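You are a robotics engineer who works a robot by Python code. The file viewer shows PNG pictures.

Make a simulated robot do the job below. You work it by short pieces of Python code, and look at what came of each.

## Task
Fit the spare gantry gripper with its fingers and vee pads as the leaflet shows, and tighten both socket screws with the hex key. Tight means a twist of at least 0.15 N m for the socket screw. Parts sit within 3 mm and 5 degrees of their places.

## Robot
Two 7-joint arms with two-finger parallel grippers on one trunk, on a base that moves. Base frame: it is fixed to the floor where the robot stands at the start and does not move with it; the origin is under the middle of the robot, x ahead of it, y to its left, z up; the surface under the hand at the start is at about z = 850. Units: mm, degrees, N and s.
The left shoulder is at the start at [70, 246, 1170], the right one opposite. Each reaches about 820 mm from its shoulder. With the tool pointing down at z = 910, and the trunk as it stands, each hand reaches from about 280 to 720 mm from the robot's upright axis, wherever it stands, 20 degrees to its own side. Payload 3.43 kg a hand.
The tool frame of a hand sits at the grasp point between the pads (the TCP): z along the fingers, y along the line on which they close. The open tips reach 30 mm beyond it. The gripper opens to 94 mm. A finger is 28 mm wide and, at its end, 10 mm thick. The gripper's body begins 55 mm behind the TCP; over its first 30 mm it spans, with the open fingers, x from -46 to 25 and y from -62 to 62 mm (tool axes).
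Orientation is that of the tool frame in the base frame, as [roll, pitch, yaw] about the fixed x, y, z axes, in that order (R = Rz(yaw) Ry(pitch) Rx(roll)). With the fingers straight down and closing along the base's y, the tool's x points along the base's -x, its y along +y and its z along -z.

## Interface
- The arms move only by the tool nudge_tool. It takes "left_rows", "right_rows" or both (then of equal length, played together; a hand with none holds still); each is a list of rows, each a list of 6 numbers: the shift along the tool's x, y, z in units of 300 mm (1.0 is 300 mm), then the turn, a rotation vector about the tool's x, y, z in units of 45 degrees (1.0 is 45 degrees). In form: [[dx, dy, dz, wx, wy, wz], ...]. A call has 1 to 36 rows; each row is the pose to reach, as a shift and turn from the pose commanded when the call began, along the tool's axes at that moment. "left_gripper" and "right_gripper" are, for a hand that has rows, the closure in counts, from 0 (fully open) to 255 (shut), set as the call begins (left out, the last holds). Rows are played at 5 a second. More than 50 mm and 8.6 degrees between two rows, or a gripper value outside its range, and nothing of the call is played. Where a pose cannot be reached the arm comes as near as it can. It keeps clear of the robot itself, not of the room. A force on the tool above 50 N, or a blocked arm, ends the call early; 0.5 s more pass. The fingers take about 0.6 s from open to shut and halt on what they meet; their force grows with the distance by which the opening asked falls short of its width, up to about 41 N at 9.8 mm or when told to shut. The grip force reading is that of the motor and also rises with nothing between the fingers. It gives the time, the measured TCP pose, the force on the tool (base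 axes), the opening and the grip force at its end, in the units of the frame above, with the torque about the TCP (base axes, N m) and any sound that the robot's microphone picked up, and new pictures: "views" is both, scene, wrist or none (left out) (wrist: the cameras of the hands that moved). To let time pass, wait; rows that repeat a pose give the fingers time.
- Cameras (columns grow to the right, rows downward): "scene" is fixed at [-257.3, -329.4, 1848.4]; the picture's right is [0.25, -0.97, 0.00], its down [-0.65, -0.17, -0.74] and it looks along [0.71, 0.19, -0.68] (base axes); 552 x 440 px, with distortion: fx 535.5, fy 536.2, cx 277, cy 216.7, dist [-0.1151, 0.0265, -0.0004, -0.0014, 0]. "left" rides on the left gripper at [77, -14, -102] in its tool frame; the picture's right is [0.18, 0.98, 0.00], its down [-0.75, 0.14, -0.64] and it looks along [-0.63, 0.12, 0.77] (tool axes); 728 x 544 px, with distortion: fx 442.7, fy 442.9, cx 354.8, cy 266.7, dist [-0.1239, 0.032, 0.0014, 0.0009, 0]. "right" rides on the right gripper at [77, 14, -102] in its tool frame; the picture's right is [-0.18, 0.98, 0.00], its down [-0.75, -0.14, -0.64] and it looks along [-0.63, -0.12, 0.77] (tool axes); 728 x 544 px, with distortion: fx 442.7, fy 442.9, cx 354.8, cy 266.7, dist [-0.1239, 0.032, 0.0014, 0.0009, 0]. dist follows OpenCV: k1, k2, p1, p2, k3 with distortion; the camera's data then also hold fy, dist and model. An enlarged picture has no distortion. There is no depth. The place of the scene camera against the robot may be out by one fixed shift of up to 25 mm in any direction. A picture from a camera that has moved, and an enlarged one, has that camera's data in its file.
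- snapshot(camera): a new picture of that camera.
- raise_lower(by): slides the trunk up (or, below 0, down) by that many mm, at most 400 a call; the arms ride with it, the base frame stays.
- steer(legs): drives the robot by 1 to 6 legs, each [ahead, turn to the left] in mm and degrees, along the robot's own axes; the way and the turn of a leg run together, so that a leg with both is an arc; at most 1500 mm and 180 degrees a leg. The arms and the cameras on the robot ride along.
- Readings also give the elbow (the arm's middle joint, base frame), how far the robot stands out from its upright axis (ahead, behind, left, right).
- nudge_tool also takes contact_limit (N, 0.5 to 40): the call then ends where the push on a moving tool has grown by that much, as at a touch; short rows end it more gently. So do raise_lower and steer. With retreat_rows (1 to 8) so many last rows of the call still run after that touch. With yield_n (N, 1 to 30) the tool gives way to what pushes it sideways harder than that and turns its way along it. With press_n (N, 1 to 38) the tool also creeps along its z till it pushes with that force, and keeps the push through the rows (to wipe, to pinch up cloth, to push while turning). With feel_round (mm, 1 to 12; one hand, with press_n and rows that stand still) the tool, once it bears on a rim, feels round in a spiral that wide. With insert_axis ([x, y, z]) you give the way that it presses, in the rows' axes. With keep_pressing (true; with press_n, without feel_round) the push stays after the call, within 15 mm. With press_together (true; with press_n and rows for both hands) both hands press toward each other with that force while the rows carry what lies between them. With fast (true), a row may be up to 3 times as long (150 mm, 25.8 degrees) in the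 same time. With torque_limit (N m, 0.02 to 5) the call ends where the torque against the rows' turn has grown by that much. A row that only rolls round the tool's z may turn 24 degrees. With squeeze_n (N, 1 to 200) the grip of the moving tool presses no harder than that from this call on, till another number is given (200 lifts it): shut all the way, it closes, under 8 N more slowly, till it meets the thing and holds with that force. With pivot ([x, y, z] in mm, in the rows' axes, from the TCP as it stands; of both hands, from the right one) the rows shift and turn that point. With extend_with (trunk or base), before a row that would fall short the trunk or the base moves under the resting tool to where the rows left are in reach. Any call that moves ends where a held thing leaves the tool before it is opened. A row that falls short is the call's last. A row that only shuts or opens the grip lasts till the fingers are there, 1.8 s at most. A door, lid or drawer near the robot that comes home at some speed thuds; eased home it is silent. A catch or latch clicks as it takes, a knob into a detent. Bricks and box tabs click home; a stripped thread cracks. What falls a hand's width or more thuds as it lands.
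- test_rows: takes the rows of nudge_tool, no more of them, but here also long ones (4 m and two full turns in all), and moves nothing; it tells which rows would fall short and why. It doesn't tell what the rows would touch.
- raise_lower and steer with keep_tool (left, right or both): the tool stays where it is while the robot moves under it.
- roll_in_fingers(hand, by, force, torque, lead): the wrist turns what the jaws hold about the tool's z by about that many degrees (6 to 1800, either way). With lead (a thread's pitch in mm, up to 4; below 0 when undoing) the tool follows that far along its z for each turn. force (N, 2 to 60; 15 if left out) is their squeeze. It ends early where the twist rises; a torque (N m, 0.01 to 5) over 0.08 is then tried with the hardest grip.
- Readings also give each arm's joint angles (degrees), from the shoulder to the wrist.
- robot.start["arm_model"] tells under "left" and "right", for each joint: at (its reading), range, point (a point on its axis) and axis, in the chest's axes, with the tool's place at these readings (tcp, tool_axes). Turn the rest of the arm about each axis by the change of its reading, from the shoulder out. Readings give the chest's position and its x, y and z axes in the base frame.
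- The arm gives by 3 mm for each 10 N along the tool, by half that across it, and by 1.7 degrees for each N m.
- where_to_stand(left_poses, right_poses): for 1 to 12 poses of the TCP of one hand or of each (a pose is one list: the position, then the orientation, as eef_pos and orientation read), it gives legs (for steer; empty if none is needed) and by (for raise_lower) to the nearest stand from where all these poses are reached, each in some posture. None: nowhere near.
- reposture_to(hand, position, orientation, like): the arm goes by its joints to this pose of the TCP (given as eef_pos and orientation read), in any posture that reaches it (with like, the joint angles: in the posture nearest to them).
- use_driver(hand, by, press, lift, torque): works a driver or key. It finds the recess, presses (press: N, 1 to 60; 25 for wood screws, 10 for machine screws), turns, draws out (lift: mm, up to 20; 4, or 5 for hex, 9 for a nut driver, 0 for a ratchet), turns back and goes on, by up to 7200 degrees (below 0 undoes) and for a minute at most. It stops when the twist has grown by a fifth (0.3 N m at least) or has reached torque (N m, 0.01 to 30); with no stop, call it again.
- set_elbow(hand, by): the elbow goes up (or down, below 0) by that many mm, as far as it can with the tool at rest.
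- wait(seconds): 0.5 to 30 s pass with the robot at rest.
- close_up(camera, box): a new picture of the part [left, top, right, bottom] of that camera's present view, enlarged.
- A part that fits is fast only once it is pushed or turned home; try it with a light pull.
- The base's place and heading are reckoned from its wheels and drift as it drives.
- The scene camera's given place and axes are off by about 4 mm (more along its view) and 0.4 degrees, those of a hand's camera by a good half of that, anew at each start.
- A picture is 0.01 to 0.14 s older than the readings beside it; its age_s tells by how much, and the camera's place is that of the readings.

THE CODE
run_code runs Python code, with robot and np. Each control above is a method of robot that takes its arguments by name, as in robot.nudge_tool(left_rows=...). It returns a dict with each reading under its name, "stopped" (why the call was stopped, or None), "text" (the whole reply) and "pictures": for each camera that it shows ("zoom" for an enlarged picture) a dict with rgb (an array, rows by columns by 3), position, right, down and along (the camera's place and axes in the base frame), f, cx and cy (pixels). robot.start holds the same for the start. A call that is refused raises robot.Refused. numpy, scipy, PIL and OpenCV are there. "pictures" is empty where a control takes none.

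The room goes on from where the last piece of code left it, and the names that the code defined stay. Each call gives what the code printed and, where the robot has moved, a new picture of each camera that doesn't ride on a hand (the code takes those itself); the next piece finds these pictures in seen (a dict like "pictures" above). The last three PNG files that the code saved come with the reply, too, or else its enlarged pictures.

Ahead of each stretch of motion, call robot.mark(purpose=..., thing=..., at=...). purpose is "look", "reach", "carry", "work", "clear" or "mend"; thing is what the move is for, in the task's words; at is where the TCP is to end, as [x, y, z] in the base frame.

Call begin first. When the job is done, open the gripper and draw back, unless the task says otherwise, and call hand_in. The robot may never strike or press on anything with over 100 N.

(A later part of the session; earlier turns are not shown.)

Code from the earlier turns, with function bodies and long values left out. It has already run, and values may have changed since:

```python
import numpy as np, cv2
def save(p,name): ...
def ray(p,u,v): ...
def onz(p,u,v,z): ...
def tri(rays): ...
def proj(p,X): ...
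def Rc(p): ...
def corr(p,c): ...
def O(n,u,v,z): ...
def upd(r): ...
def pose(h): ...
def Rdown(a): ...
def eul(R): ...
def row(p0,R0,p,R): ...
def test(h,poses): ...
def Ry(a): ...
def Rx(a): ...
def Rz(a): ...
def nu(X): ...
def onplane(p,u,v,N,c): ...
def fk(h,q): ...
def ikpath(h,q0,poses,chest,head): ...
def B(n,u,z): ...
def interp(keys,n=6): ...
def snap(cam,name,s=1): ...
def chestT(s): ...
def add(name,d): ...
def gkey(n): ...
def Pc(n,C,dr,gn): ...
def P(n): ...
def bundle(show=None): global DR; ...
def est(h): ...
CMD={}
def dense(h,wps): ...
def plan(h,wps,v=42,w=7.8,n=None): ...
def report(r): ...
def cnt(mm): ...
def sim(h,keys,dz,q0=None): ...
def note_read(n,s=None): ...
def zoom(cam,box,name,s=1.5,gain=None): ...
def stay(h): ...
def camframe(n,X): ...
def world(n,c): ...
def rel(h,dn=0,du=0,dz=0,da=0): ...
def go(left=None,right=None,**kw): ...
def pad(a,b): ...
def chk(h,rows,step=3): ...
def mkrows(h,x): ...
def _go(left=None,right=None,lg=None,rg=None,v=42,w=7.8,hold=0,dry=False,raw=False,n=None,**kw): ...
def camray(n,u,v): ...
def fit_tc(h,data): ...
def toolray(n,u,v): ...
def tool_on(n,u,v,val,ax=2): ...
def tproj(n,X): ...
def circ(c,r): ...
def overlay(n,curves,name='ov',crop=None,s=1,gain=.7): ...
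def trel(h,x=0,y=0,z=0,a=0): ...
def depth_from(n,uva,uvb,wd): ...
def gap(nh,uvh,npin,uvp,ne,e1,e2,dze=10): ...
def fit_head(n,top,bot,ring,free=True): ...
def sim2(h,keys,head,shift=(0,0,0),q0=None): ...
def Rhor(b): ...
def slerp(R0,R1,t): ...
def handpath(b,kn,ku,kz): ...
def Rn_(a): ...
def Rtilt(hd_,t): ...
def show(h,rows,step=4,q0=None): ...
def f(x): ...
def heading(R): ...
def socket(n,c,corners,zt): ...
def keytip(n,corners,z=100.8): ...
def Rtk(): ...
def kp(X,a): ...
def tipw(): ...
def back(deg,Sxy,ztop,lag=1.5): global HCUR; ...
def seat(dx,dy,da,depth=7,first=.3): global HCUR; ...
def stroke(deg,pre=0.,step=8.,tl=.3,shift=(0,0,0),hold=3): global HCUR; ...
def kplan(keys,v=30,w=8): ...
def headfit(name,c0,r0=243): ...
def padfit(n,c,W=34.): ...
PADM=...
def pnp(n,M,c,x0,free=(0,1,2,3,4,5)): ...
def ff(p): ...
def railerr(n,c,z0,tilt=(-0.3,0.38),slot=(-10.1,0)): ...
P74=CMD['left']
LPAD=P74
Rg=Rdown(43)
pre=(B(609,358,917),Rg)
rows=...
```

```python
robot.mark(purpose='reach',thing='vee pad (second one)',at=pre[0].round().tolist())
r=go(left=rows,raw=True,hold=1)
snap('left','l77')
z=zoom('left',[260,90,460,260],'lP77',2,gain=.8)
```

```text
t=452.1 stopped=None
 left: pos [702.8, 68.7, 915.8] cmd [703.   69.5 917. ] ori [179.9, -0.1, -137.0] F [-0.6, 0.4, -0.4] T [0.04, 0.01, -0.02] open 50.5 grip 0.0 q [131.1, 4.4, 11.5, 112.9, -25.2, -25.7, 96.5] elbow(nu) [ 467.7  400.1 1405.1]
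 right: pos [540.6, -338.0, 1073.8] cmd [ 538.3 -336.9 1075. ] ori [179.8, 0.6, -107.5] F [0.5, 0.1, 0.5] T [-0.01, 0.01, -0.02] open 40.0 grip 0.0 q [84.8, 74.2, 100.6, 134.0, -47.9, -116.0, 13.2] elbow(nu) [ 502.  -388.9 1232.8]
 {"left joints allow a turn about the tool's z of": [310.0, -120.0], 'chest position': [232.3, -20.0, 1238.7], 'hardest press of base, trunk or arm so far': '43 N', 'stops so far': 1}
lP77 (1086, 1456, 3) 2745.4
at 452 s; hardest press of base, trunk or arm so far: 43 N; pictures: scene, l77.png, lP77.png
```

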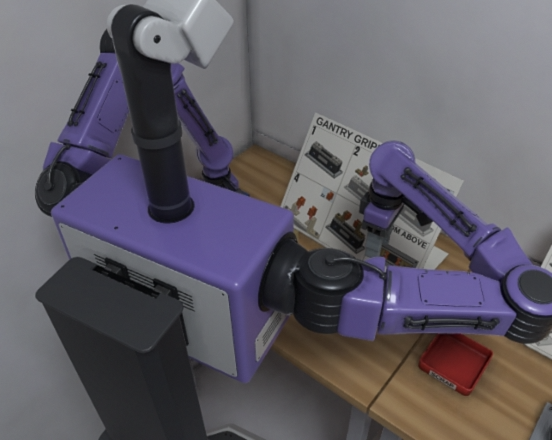

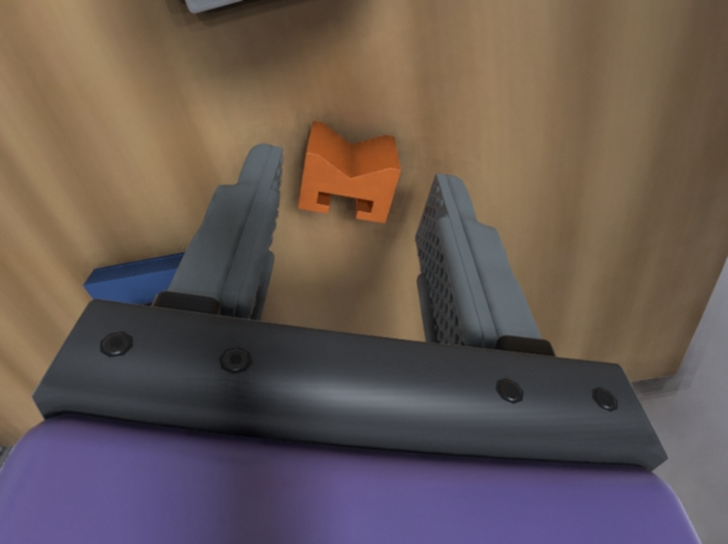

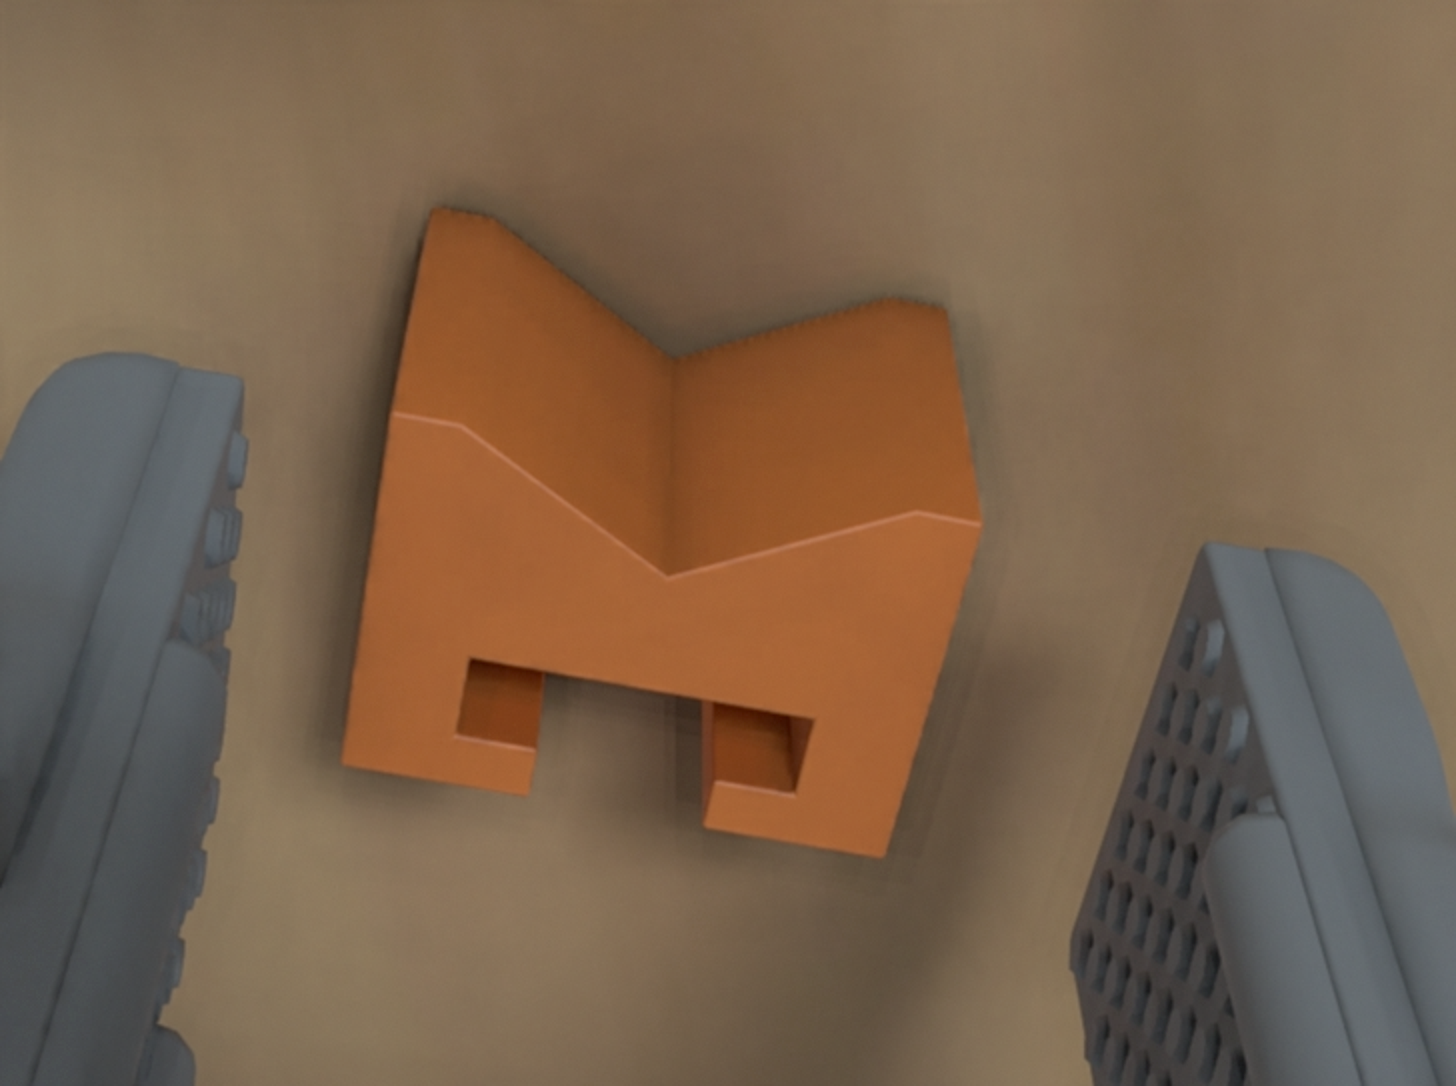

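```python
cen,yw,q=padfit('lP77',{'a':(392,412),'b':(981,524),'c':(342,764),'d':(885,856),'v':(668,576),'s1':(469,657),'s2':(815,719),'s3':(455,736),'s4':(795,795)})
Rg=CMD['left'][1]@Rz(yw+0.1); G1=(CMD['left'][0]+CMD['left'][1]@cen-Rg@np.array([-4.6,0,9.8]),Rg); print(nu(G1[0]),heading(Rg))
old=CMD['left']; CMD['left']=G1
h0=heading(Rg)
wp=[(G1[0]+[0,0,40],Rg),(B(606,345,1005),Rdown(h0-15)),(B(603,290,1052),Rdown(-5)),(B(601,215,1058),Rdown(-50)),(B(601,150,1052),Rdown(-90)),(B(601,108,1043),Rdown(-114.8))]
rows=plan('left',wp,v=38,w=8); CMD['left']=old; print(len(rows))
show('left',rows,2)
for k in rows[::2]: print(nu(k[0]),round(heading(k[1])),'cam',nu(k[0]+k[1]@[95,-14,-88]))
print(robot.test_rows(left_rows=mkrows('left',[G1]+rows))['text'])
```

```text
top z 38.6 centre [-3.16 -1.79 38.64] yaw by width 1.02 by depth 0.87 depth 23.35
{'a': [8.85, -18.57], 'b': [8.17, 15.34], 'c': [-14.57, -19.01], 'd': [-15.1, 15.07], 'v': [1.64, -1.69], 's1': [-5.78, -12.35], 's2': [-6.2, 8.69], 's3': [-11.34, -12.48], 's4': [-11.72, 8.61]}
[610.  356.  888.2] 41.87965547811136
23
   [610.  356.  903.2] [129.   4.  11. 112. -26. -24.  96.] 0.0 elbow [ 472.6  397.3 1396.8] wrist [ 610.   356.  1093.2]
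   [608.6 352.6 970.4] [140.   9.  15. 116. -25. -34.  92.] 0.0 elbow [ 432.   412.8 1439.6] wrist [ 608.6  352.6 1160.4]
   [ 604.5  335.3 1022. ] [147.  13.  20. 119. -25. -44.  84.] 0.0 elbow [ 399.4  426.8 1461.6] wrist [ 604.5  335.3 1212. ]
   [ 603.4  306.  1046.6] [148.  15.  26. 119. -26. -50.  76.] 0.0 elbow [ 391.6  430.7 1465.4] wrist [ 603.4  306.  1236.6]
   [ 602.5  277.8 1053.7] [146.  15.  32. 119. -28. -53.  68.] 0.0 elbow [ 397.6  431.6 1460.9] wrist [ 602.5  277.8 1243.7]
   [ 601.7  251.4 1056.5] [144.  15.  38. 118. -30. -56.  59.] 0.0 elbow [ 407.6  431.1 1453.5] wrist [ 601.7  251.4 1246.5]
   [ 601.1  225.3 1057.9] [140.  15.  43. 116. -32. -59.  50.] 0.0 elbow [ 419.8  428.5 1444.4] wrist [ 601.1  225.3 1247.9]
   [ 600.9  199.4 1057.5] [137.  13.  48. 115. -34. -62.  40.] 0.0 elbow [ 433.6  423.6 1433.5] wrist [ 600.9  199.4 1247.5]
   [ 600.9  174.  1055.1] [133.  12.  52. 112. -36. -65.  30.] 0.0 elbow [ 448.4  416.3 1420.6] wrist [ 600.9  174.  1245.1]
   [ 601.   148.1 1051.7] [128.   9.  57. 110. -38. -68.  19.] 0.0 elbow [ 463.3  406.5 1406.2] wrist [ 601.   148.1 1241.7]
   [ 601.   121.5 1046.4] [124.   7.  60. 106. -40. -71.   8.] 0.0 elbow [ 478.   393.7 1389.9] wrist [ 601.   121.5 1236.4]
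   [ 601.  108. 1043.] [122.   5.  62. 105. -41. -72.   2.] 0.0 elbow [ 485.   386.3 1380.9] wrist [ 601.  108. 1233.]
[610.  356.  903.2] 42 cam [585.3 263.2 991.2]
[608.6 352.6 970.4] 35 cam [ 572.4  263.6 1058.4]
[ 604.5  335.3 1022. ] 19 cam [ 546.2  259.1 1110. ]
[ 603.4  306.  1046.6] 4 cam [ 526.5  248.5 1134.6]
[ 602.5  277.8 1053.7] -12 cam [ 512.9  243.4 1141.7]
[ 601.7  251.4 1056.5] -28 cam [ 506.1  242.7 1144.5]
[ 601.1  225.3 1057.9] -44 cam [ 506.8  242.9 1145.9]
[ 600.9  199.4 1057.5] -60 cam [ 514.8  242.1 1145.5]
[ 600.9  174.  1055.1] -75 cam [ 529.7  238.4 1143.1]
[ 601.   148.1 1051.7] -91 cam [ 550.   229.5 1139.7]
[ 601.   121.5 1046.4] -107 cam [ 574.1  213.7 1134.4]
[ 601.  108. 1043.] -115 cam [ 587.  203. 1131.]
every row is in reach
at 452 s; hardest press of base, trunk or arm so far: 43 N; pictures: scene
```

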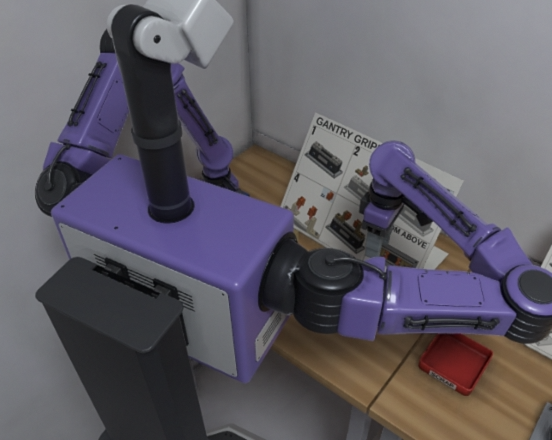

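```python
robot.mark(purpose='reach',thing='vee pad (second one)',at=G1[0].round().tolist())
r=go(left=[(G1[0]+[0,0,17],G1[1]),G1],v=14,lg=cnt(45))
r=go(left=[CMD['left']],raw=True,lg=255,squeeze_n=30)
z=zoom('left',[260,130,460,300],'lP78',2,gain=.8)
```

```text
t=453.5 stopped=None
 left: pos [704.2, 67.4, 888.5] cmd [703.1  67.3 888.2] ori [179.9, 0.0, -138.1] F [-0.7, 0.5, -0.9] T [-0.03, 0.03, 0.03] open 45.5 grip 0.0 q [126.3, 2.7, 10.8, 110.3, -26.4, -22.6, 95.3] elbow(nu) [ 478.6  394.  1386.8]
 right: pos [540.7, -338.0, 1073.8] cmd [ 538.3 -336.9 1075. ] ori [179.8, 0.6, -107.5] F [-0.9, 0.8, 0.3] T [0.01, 0.01, 0.0] open 40.0 grip 0.1 q [84.8, 74.2, 100.6, 134.0, -47.9, -116.0, 13.2] elbow(nu) [ 502.  -388.9 1232.8]
 {"left joints allow a turn about the tool's z of": [310.0, -130.0], 'chest position': [232.3, -20.0, 1238.7], 'hardest press of base, trunk or arm so far': '43 N', 'stops so far': 1}
t=454.3 stopped=None
 left: pos [704.2, 67.2, 888.2] cmd [703.1  67.3 888.2] ori [179.8, 0.0, -138.1] F [-0.1, 0.3, 0.3] T [0.01, 0.0, -0.01] open 33.1 grip 27.7 q [126.2, 2.7, 10.8, 110.2, -26.4, -22.6, 95.3] elbow(nu) [ 478.6  394.  1386.8]
 right: pos [540.6, -338.1, 1073.8] cmd [ 538.3 -336.9 1075. ] ori [179.8, 0.6, -107.5] F [0.4, -0.7, 0.2] T [-0.04, 0.03, 0.01] open 40.0 grip 0.0 q [84.8, 74.2, 100.6, 134.0, -47.9, -116.0, 13.2] elbow(nu) [ 502.  -388.9 1232.8]
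 {'left_mean force': [-0.27, -0.17, 0.09], 'right_mean force': [-0.08, -0.01, -0.03], "left joints allow a turn about the tool's z of": [310.0, -130.0], 'chest position': [232.2, -20.2, 1238.7], 'hardest press of base, trunk or arm so far': '43 N', 'stops so far': 1}
lP78 (1086, 1456, 3) 2779.4
at 454 s; hardest press of base, trunk or arm so far: 43 N; pictures: scene, lP78.png
```

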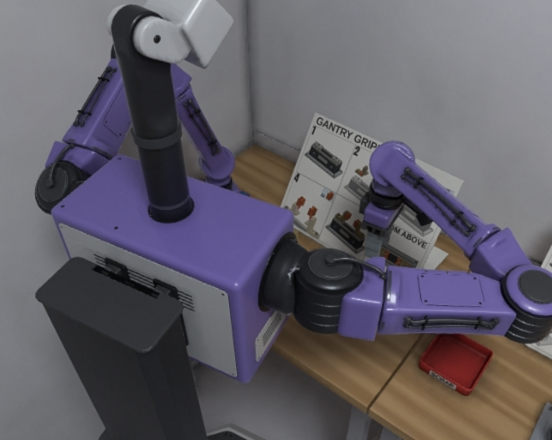

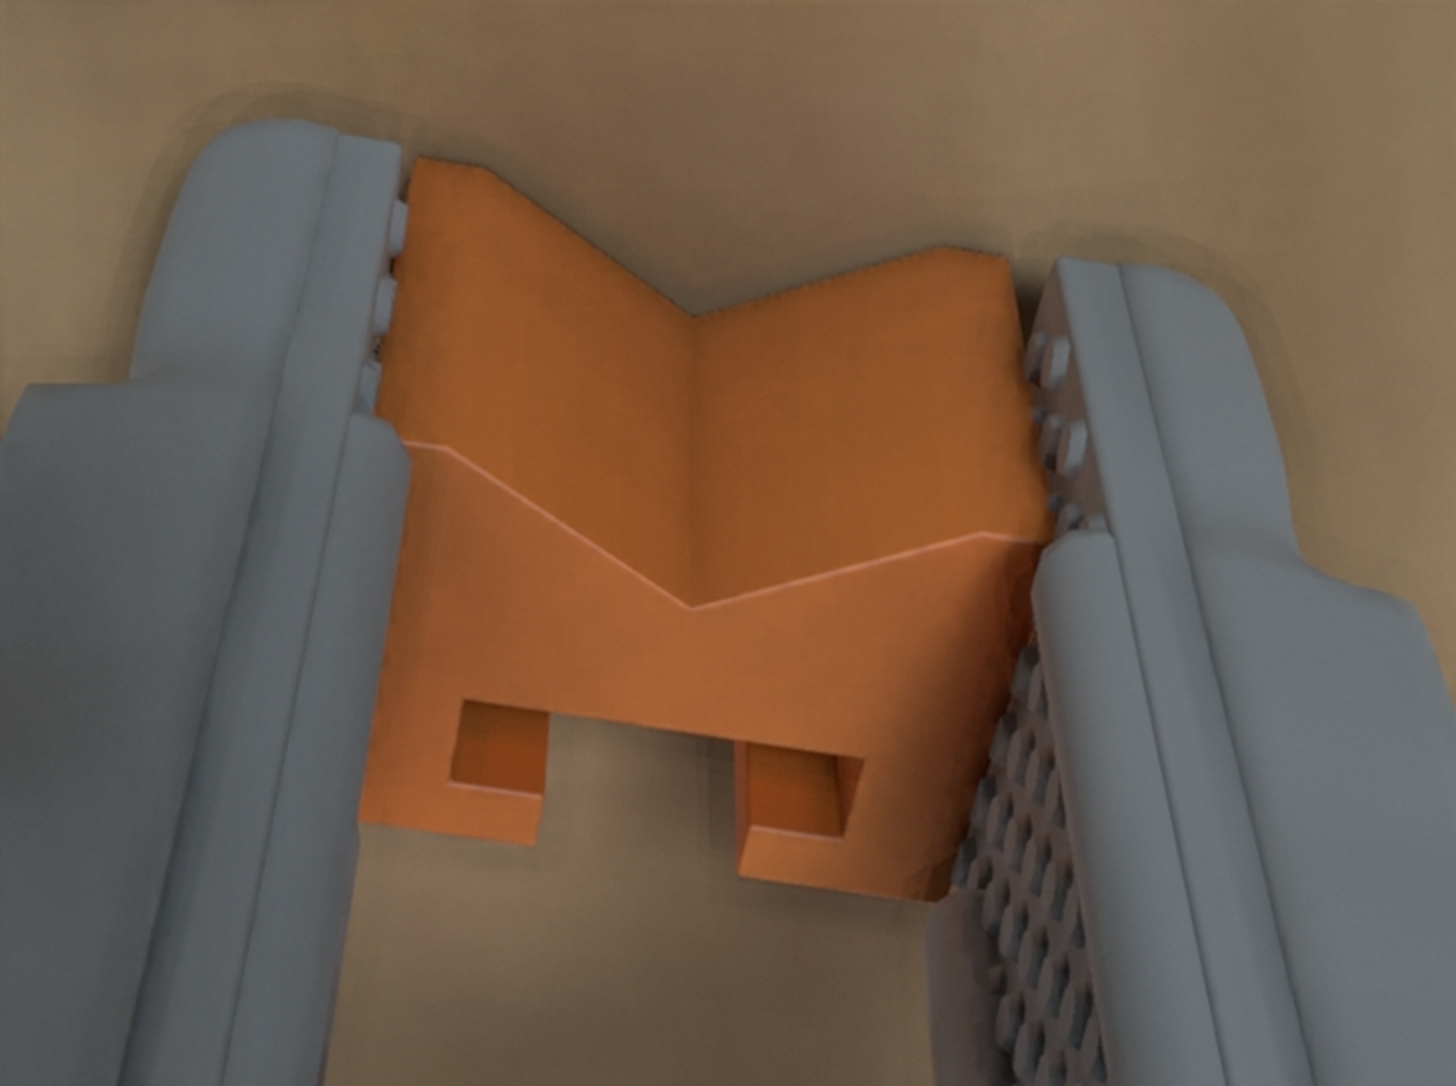

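```python
c78={'v':(692,608),'s1':(464,699),'s2':(865,759),'s3':(450,782),'s4':(844,838),'n1':(542,796),'n2':(751,827),'n3':(533,846),'n4':(739,876),'vb':(694,317),'ab':(416,158),'bb':(1006,258)}
x78=pnp('lP78',PADM,c78,[-4.5,0,10,0,0,0]); x78b=pnp('lP78',PADM,c78,[-4.5,0,10,0,0,0],(0,1,2,5))
print(nu(LPAD[0]))
Rg=CMD['left'][1]; h0=heading(Rg); p=CMD['left'][0]
wp=[(p+[0,0,40],Rg),(B(606,345,1005),Rdown(h0-18)),(B(603,295,1052),Rdown(-10)),(B(601,232,1058),Rdown(-55)),(B(601,180,1053),Rdown(-92)),(B(601,146.5,1038),Rdown(-114.8))]
rows=plan('left',wp,v=38,w=8); print(len(rows))
show('left',rows,3)
t=robot.test_rows(left_rows=mkrows('left',rows))['text']; print(t)
if 'every row' in t:
    robot.mark(purpose='carry',thing='vee pad (to the right finger\'s rail)',at=B(601,146.5,1000).round().tolist())
    r=go(left=rows,raw=True,hold=2)
    snap('left','l79')
    z=zoom('left',[285,75,425,215],'lP79',2,gain=.8)
```

```text
lP78 pose [-3.85 -0.03 10.55  0.08 -0.07 -0.03] rms 0.73
lP78 pose [-3.89 -0.04 10.6   0.    0.   -0.11] rms 0.76
[601.3 203.8 999.9]
23
   [610.  356.  932.7] [134.   5.  12. 114. -25. -28.  95.] 0.0 elbow [ 455.9  402.  1417.5] wrist [ 610.   356.  1122.7]
   [ 604.9  338.9 1017.5] [146.  13.  19. 119. -26. -43.  82.] 0.0 elbow [ 401.5  428.4 1459.3] wrist [ 604.9  338.9 1207.5]
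   [ 603.3  301.9 1050. ] [148.  16.  28. 119. -27. -52.  70.] 0.0 elbow [ 391.4  437.2 1462.6] wrist [ 603.3  301.9 1240. ]
   [ 601.9  268.3 1055.9] [144.  17.  36. 119. -31. -56.  56.] 0.0 elbow [ 402.   441.5 1452.8] wrist [ 601.9  268.3 1245.9]
   [ 601.1  235.7 1058. ] [140.  17.  43. 117. -34. -61.  42.] 0.0 elbow [ 417.7  441.9 1439.5] wrist [ 601.1  235.7 1248. ]
   [ 600.9  203.  1056.3] [134.  16.  50. 115. -37. -65.  27.] 0.0 elbow [ 437.1  437.1 1422.8] wrist [ 600.9  203.  1246.3]
   [ 601.   169.6 1050. ] [128.  14.  56. 112. -40. -69.  10.] 0.0 elbow [ 458.6  426.7 1402.5] wrist [ 601.   169.6 1240. ]
   [ 601.   146.5 1038. ] [123.  11.  59. 109. -44. -70.  -1.] 0.0 elbow [ 474.9  415.6 1384.5] wrist [ 601.   146.5 1228. ]
every row is in reach
t=459.5 stopped=None
 left: pos [606.8, -119.3, 1040.0] cmd [ 607.  -119.1 1038. ] ori [179.7, -0.1, 65.2] F [-0.9, 0.4, -0.2] T [-0.04, -0.05, 0.01] open 33.0 grip 27.5 q [122.5, 11.1, 59.7, 109.5, -44.3, -71.2, 0.5] elbow(nu) [ 476.7  416.7 1383.1]
 right: pos [540.6, -337.9, 1073.8] cmd [ 538.3 -336.9 1075. ] ori [179.8, 0.6, -107.5] F [0.5, 0.2, -0.2] T [-0.02, -0.01, 0.0] open 40.0 grip 0.0 q [84.7, 74.2, 100.6, 134.0, -48.1, -115.9, 13.2] elbow(nu) [ 499.9 -389.  1236.3]
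 {'left_mean force': [-0.26, 0.33, -0.33], 'right_mean force': [-0.3, -0.06, -0.32], "left joints allow a turn about the tool's z of": [220.0, -160.0], 'chest position': [232.9, -19.3, 1238.6], 'hardest press of base, trunk or arm so far': '43 N', 'stops so far': 1}
lP79 (1086, 1456, 3) 3304.4
at 459 s; hardest press of base, trunk or arm so far: 43 N; pictures: scene, l79.png, lP79.png
```

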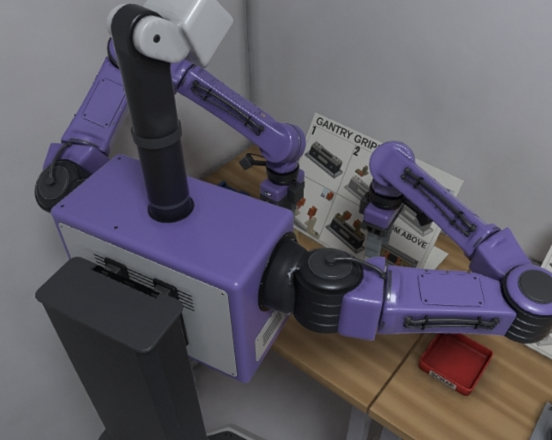

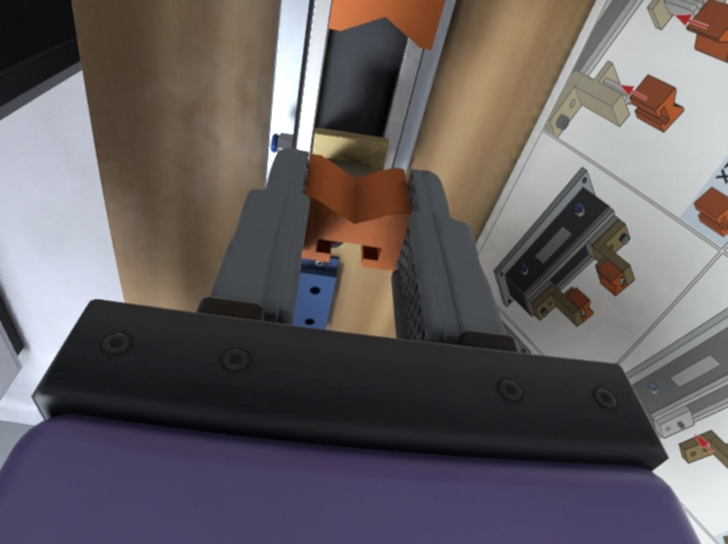

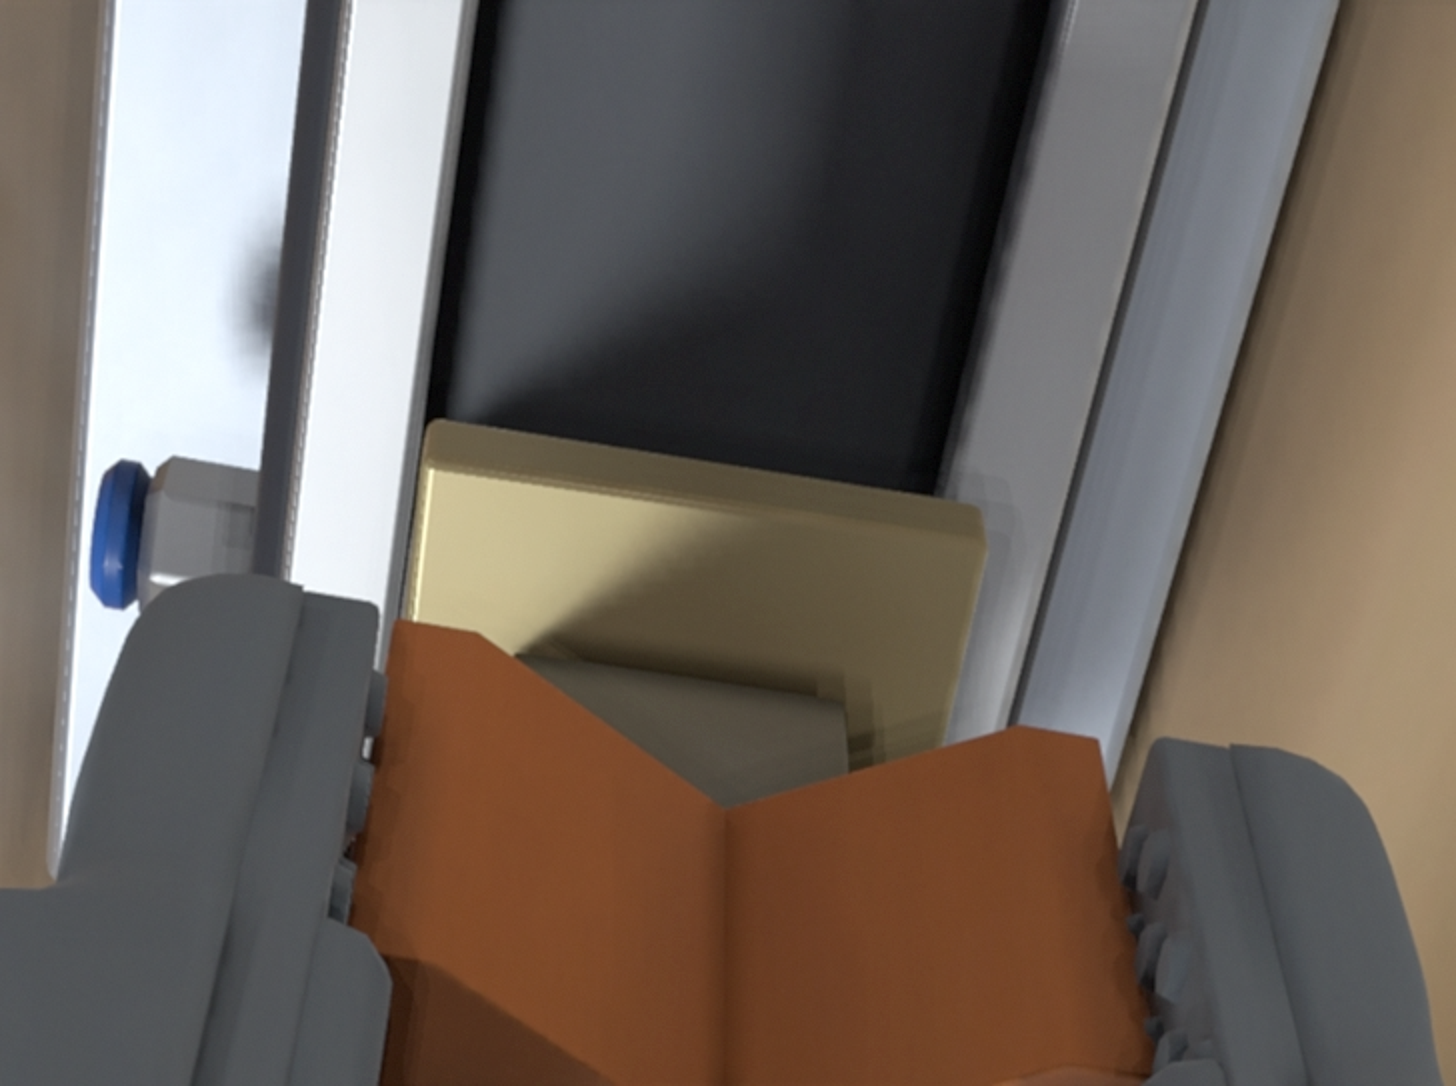

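```python
def ledge(n,l1,l2,padx,padz,W=33.24):
    z,c=depth_from(n,l1,l2,W); a,b=tool_on(n,*l1,z),tool_on(n,*l2,z); w=b-a
    print(n,'ledge z',round(z,1),'gap to top',round(z-30-(padz+30),1),'front',c[:2],'dx',round(c[0]-(padx+7.75),2),'dy',round(c[1],2),'yaw',np.degrees(np.arctan2(-w[0],w[1])).round(2)); return z
ledge('lP72',(458,433),(1052,537),-4.56,9.6); zz=ledge('lP73',(438,432),(1034,537),-4.56,9.6)
print(tool_on('lP73',530,636,zz),tool_on('lP73',879,695,zz))
zz=ledge('lP79',(420,461),(988,551),-3.88,10.6); print(tool_on('lP79',512,653,zz),tool_on('lP79',846,703,zz))
z=zoom('left',[308,118,396,184],'lP79c',2,gain=.7)
```

```text
lP72 ledge z 70.3 gap to top 0.7 front [4.9  0.96] dx 1.71 dy 0.96 yaw -0.16
lP73 ledge z 69.8 gap to top 0.2 front [ 4.95 -0.12] dx 1.76 dy -0.12 yaw -0.1
[ -5.956 -10.117  69.757] [-5.908 10.059 69.757]
lP79 ledge z 78.3 gap to top 7.7 front [-0.24 -1.05] dx -4.11 dy -1.05 yaw -1.08
[-11.338 -10.821  78.26 ] [-10.889   9.399  78.26 ]
lP79c (1086, 1456, 3) 7054.6
at 459 s; hardest press of base, trunk or arm so far: 43 N; pictures: lP79c.png
```

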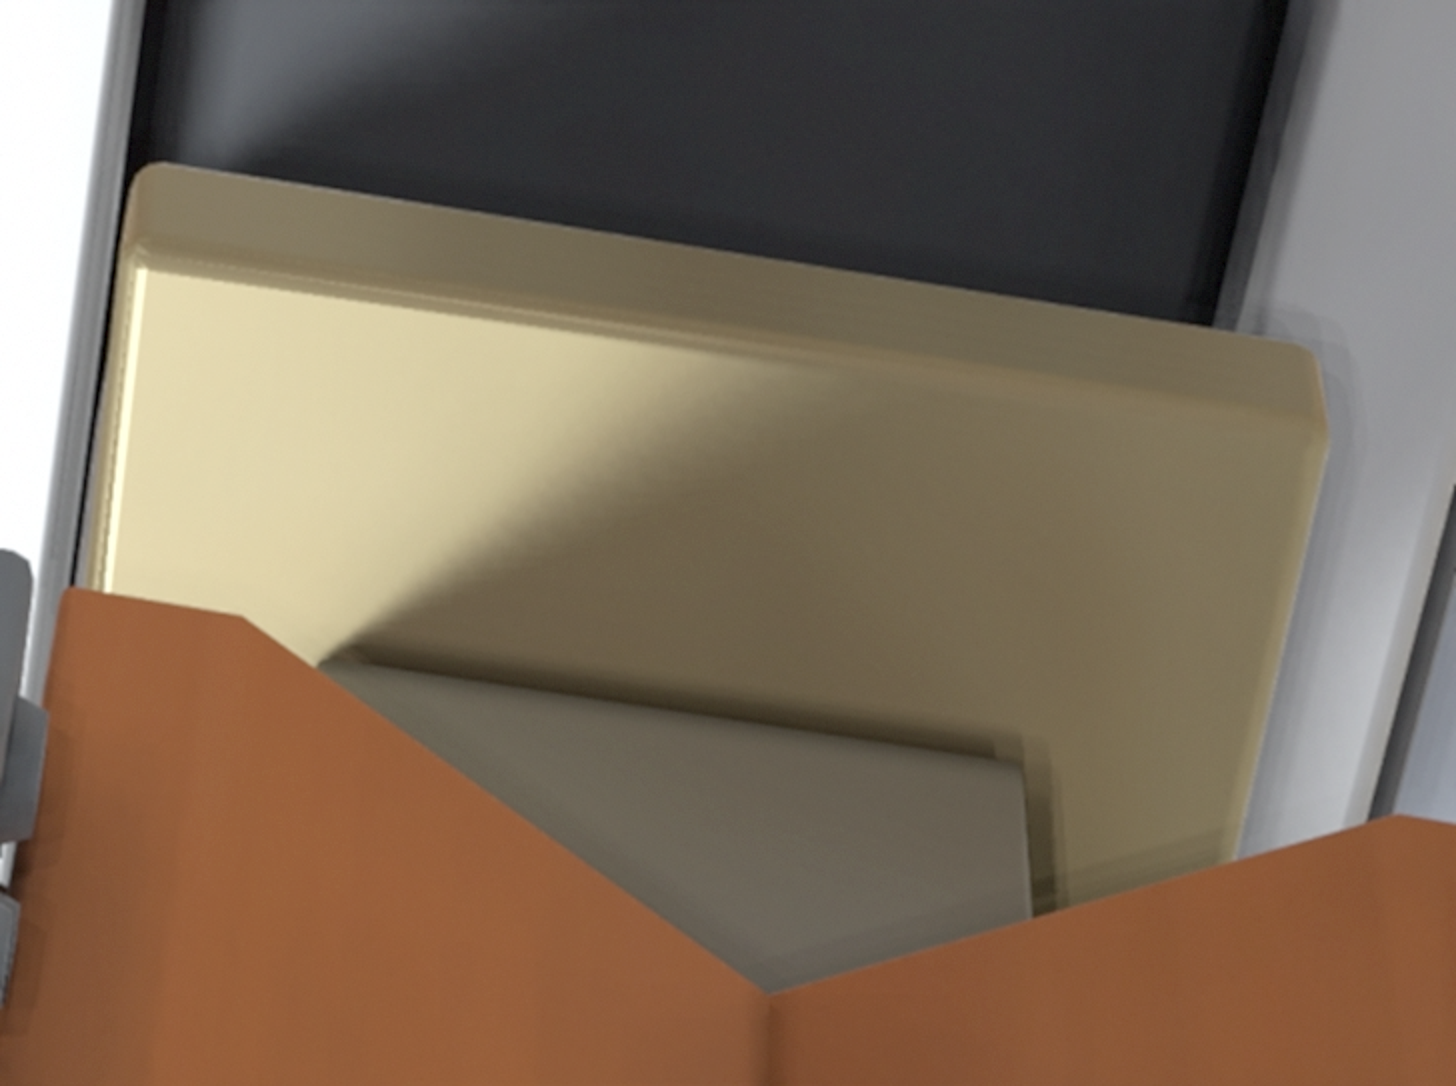

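```python
rows=[trel('left',-1.8,-.35,1.2,-.4),trel('left',-3.7,-.7,3.2,-.8),trel('left',-4.45,-.84,4.8,-.97),trel('left',-4.45,-.84,5.5,-.97)]
r=go(left=rows,raw=True,hold=1,contact_limit=4)
z=zoom('left',[285,75,425,215],'lP80',2,gain=.8)
```

```text
t=460.6 stopped=None
 left: pos [604.9, -124.9, 1031.2] cmd [ 604.4 -122.8 1032.5] ori [179.9, -0.1, 66.2] F [0.3, 0.5, 0.7] T [0.0, -0.01, 0.0] open 33.0 grip 27.4 q [122.2, 9.9, 59.3, 109.0, -44.6, -70.3, 1.6] elbow(nu) [ 477.6  413.3 1383.3]
 right: pos [540.6, -338.0, 1073.8] cmd [ 538.3 -336.9 1075. ] ori [179.8, 0.6, -107.5] F [0.3, -0.6, 0.3] T [0.02, -0.01, -0.01] open 40.0 grip 0.0 q [84.7, 74.2, 100.6, 134.0, -48.1, -115.9, 13.2] elbow(nu) [ 499.9 -389.  1236.3]
 {"left joints allow a turn about the tool's z of": [220.0, -160.0], 'chest position': [232.9, -19.5, 1238.6], 'hardest press of base, trunk or arm so far': '43 N', 'stops so far': 1}
lP80 (1086, 1456, 3) 3304.4
at 461 s; hardest press of base, trunk or arm so far: 43 N; pictures: scene, lP80.png
```

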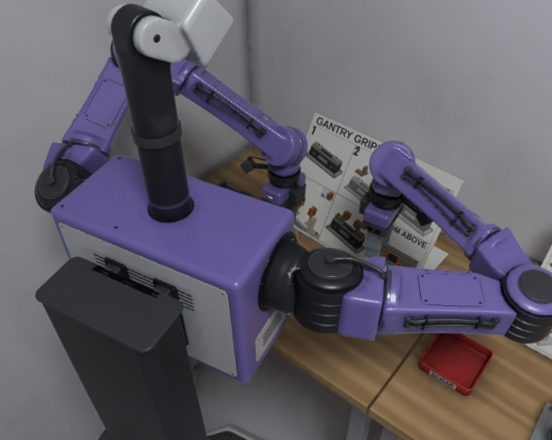

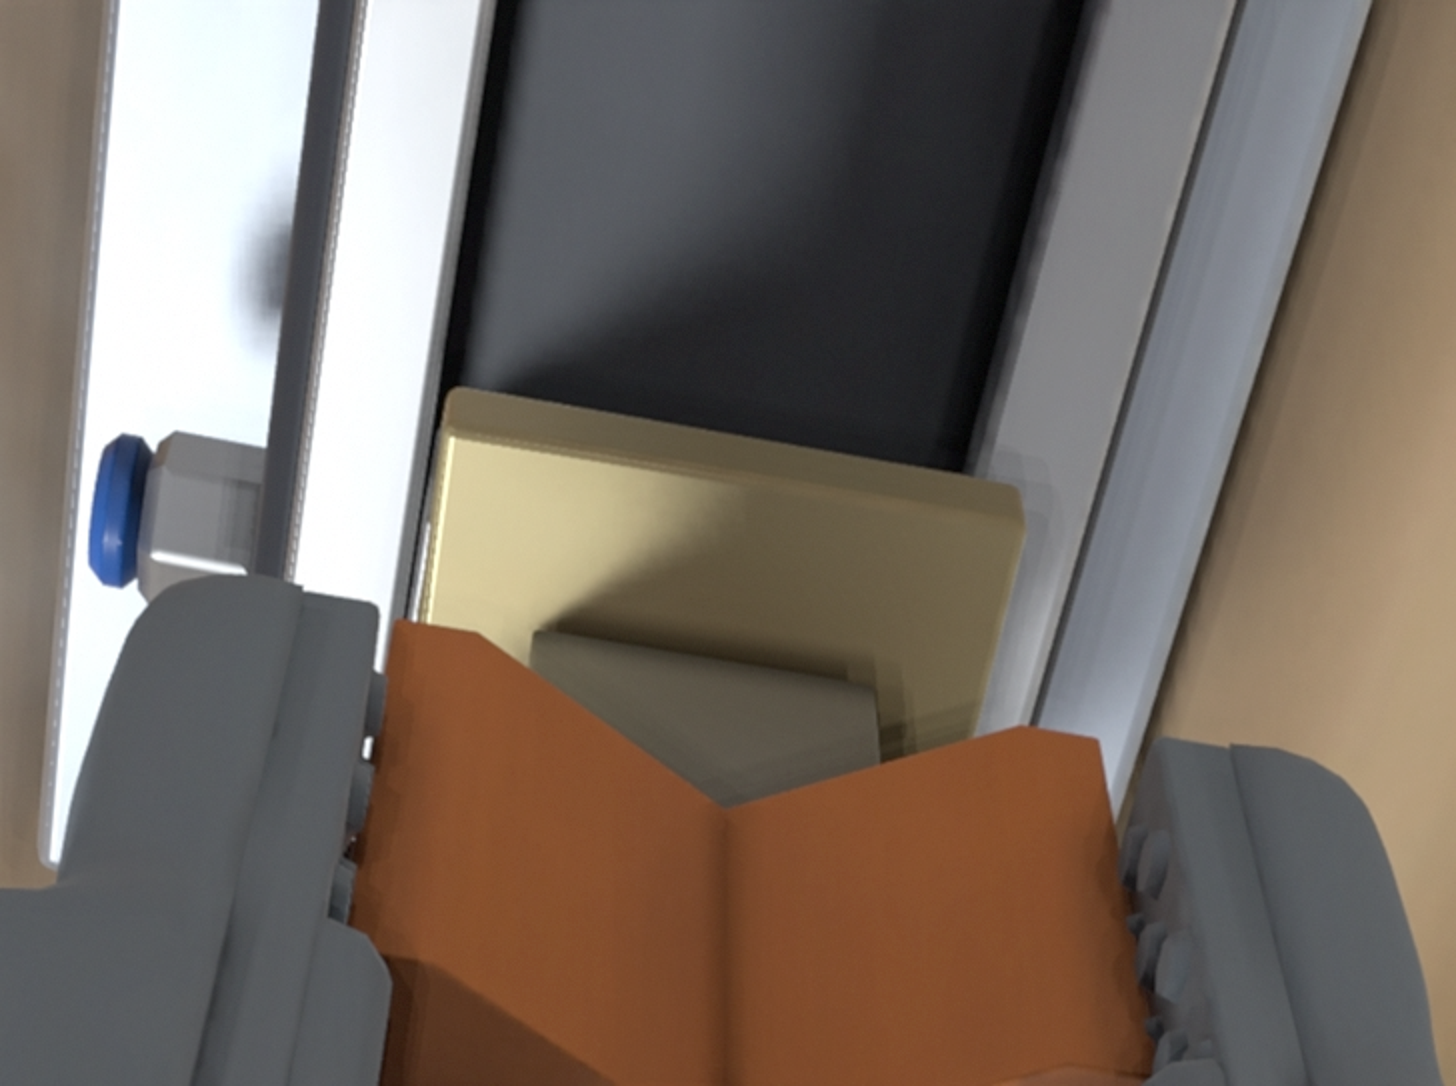

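```python
zz=ledge('lP80',(438,429),(1026,530),-3.88,10.6); print(tool_on('lP80',533,630,zz),tool_on('lP80',876,687,zz))
```

```text
lP80 ledge z 72.5 gap to top 1.9 front [ 4.04 -0.17] dx 0.17 dy -0.17 yaw -0.36
[-6.877 -9.926 72.465] [-6.763 10.172 72.465]
at 461 s; hardest press of base, trunk or arm so far: 43 N; pictures: none, as the robot has not moved
```

```python
P80=CMD['left']
robot.mark(purpose='carry',thing='vee pad (slide down the right finger\'s rail)',at=trel('left',0,0,32)[0].round().tolist())
zs=[0.8,1.8,2.8,3.8,4.8,5.8,7,8.5,11,14,18,22,26,29,31,32.3,33.3,34.3,35.3,36.3]
rows=[trel('left',-0.1,0.1,z,-0.2) for i,z in enumerate(zs)]
r=go(left=rows,raw=True,contact_limit=5)
print('down',(P80[0]-CMD['left'][0]).round(1))
z=zoom('left',[285,75,425,215],'lP81',2,gain=.8)
z=zoom('left',[300,190,410,290],'lP81b',2,gain=.7)
```

```text
t=462.5 stopped=stopped in row 7 (left hand): the force on the tool changed by as much as was asked; the commanded pose now lies on the row's line, as far along as the tool got
 left: pos [603.6, -122.7, 1029.4] cmd [ 603.6 -122.7 1029.4] ori [179.9, -0.1, 66.2] F [-0.2, 0.6, 0.8] T [0.0, 0.01, 0.03] open 33.0 grip 27.4 q [122.1, 9.6, 59.0, 109.0, -44.9, -69.8, 1.6] elbow(nu) [ 481.9  411.7 1381.4]
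 right: pos [540.6, -338.1, 1073.7] cmd [ 538.3 -336.9 1075. ] ori [179.8, 0.6, -107.5] F [0.6, -0.6, 0.7] T [-0.01, 0.04, -0.01] open 40.0 grip 0.0 q [84.7, 74.2, 100.6, 134.0, -48.1, -115.9, 13.2] elbow(nu) [ 497.  -388.3 1233. ]
 {"left joints allow a turn about the tool's z of": [220.0, -150.0], 'chest position': [232.8, -19.6, 1238.5], 'hardest press of base, trunk or arm so far': '43 N', 'stops so far': 1, 'stopped in row 7 (left hand)': "the force on the tool changed by as much as was asked; the commanded pose now lies on the row's line, as far along as the tool got"}
down [-0.1  0.1  3.1]
lP81 (1086, 1456, 3) 3304.4
lP81b (1086, 1456, 3) 4781.2
at 463 s; hardest press of base, trunk or arm so far: 43 N; pictures: scene, lP81.png, lP81b.png
```

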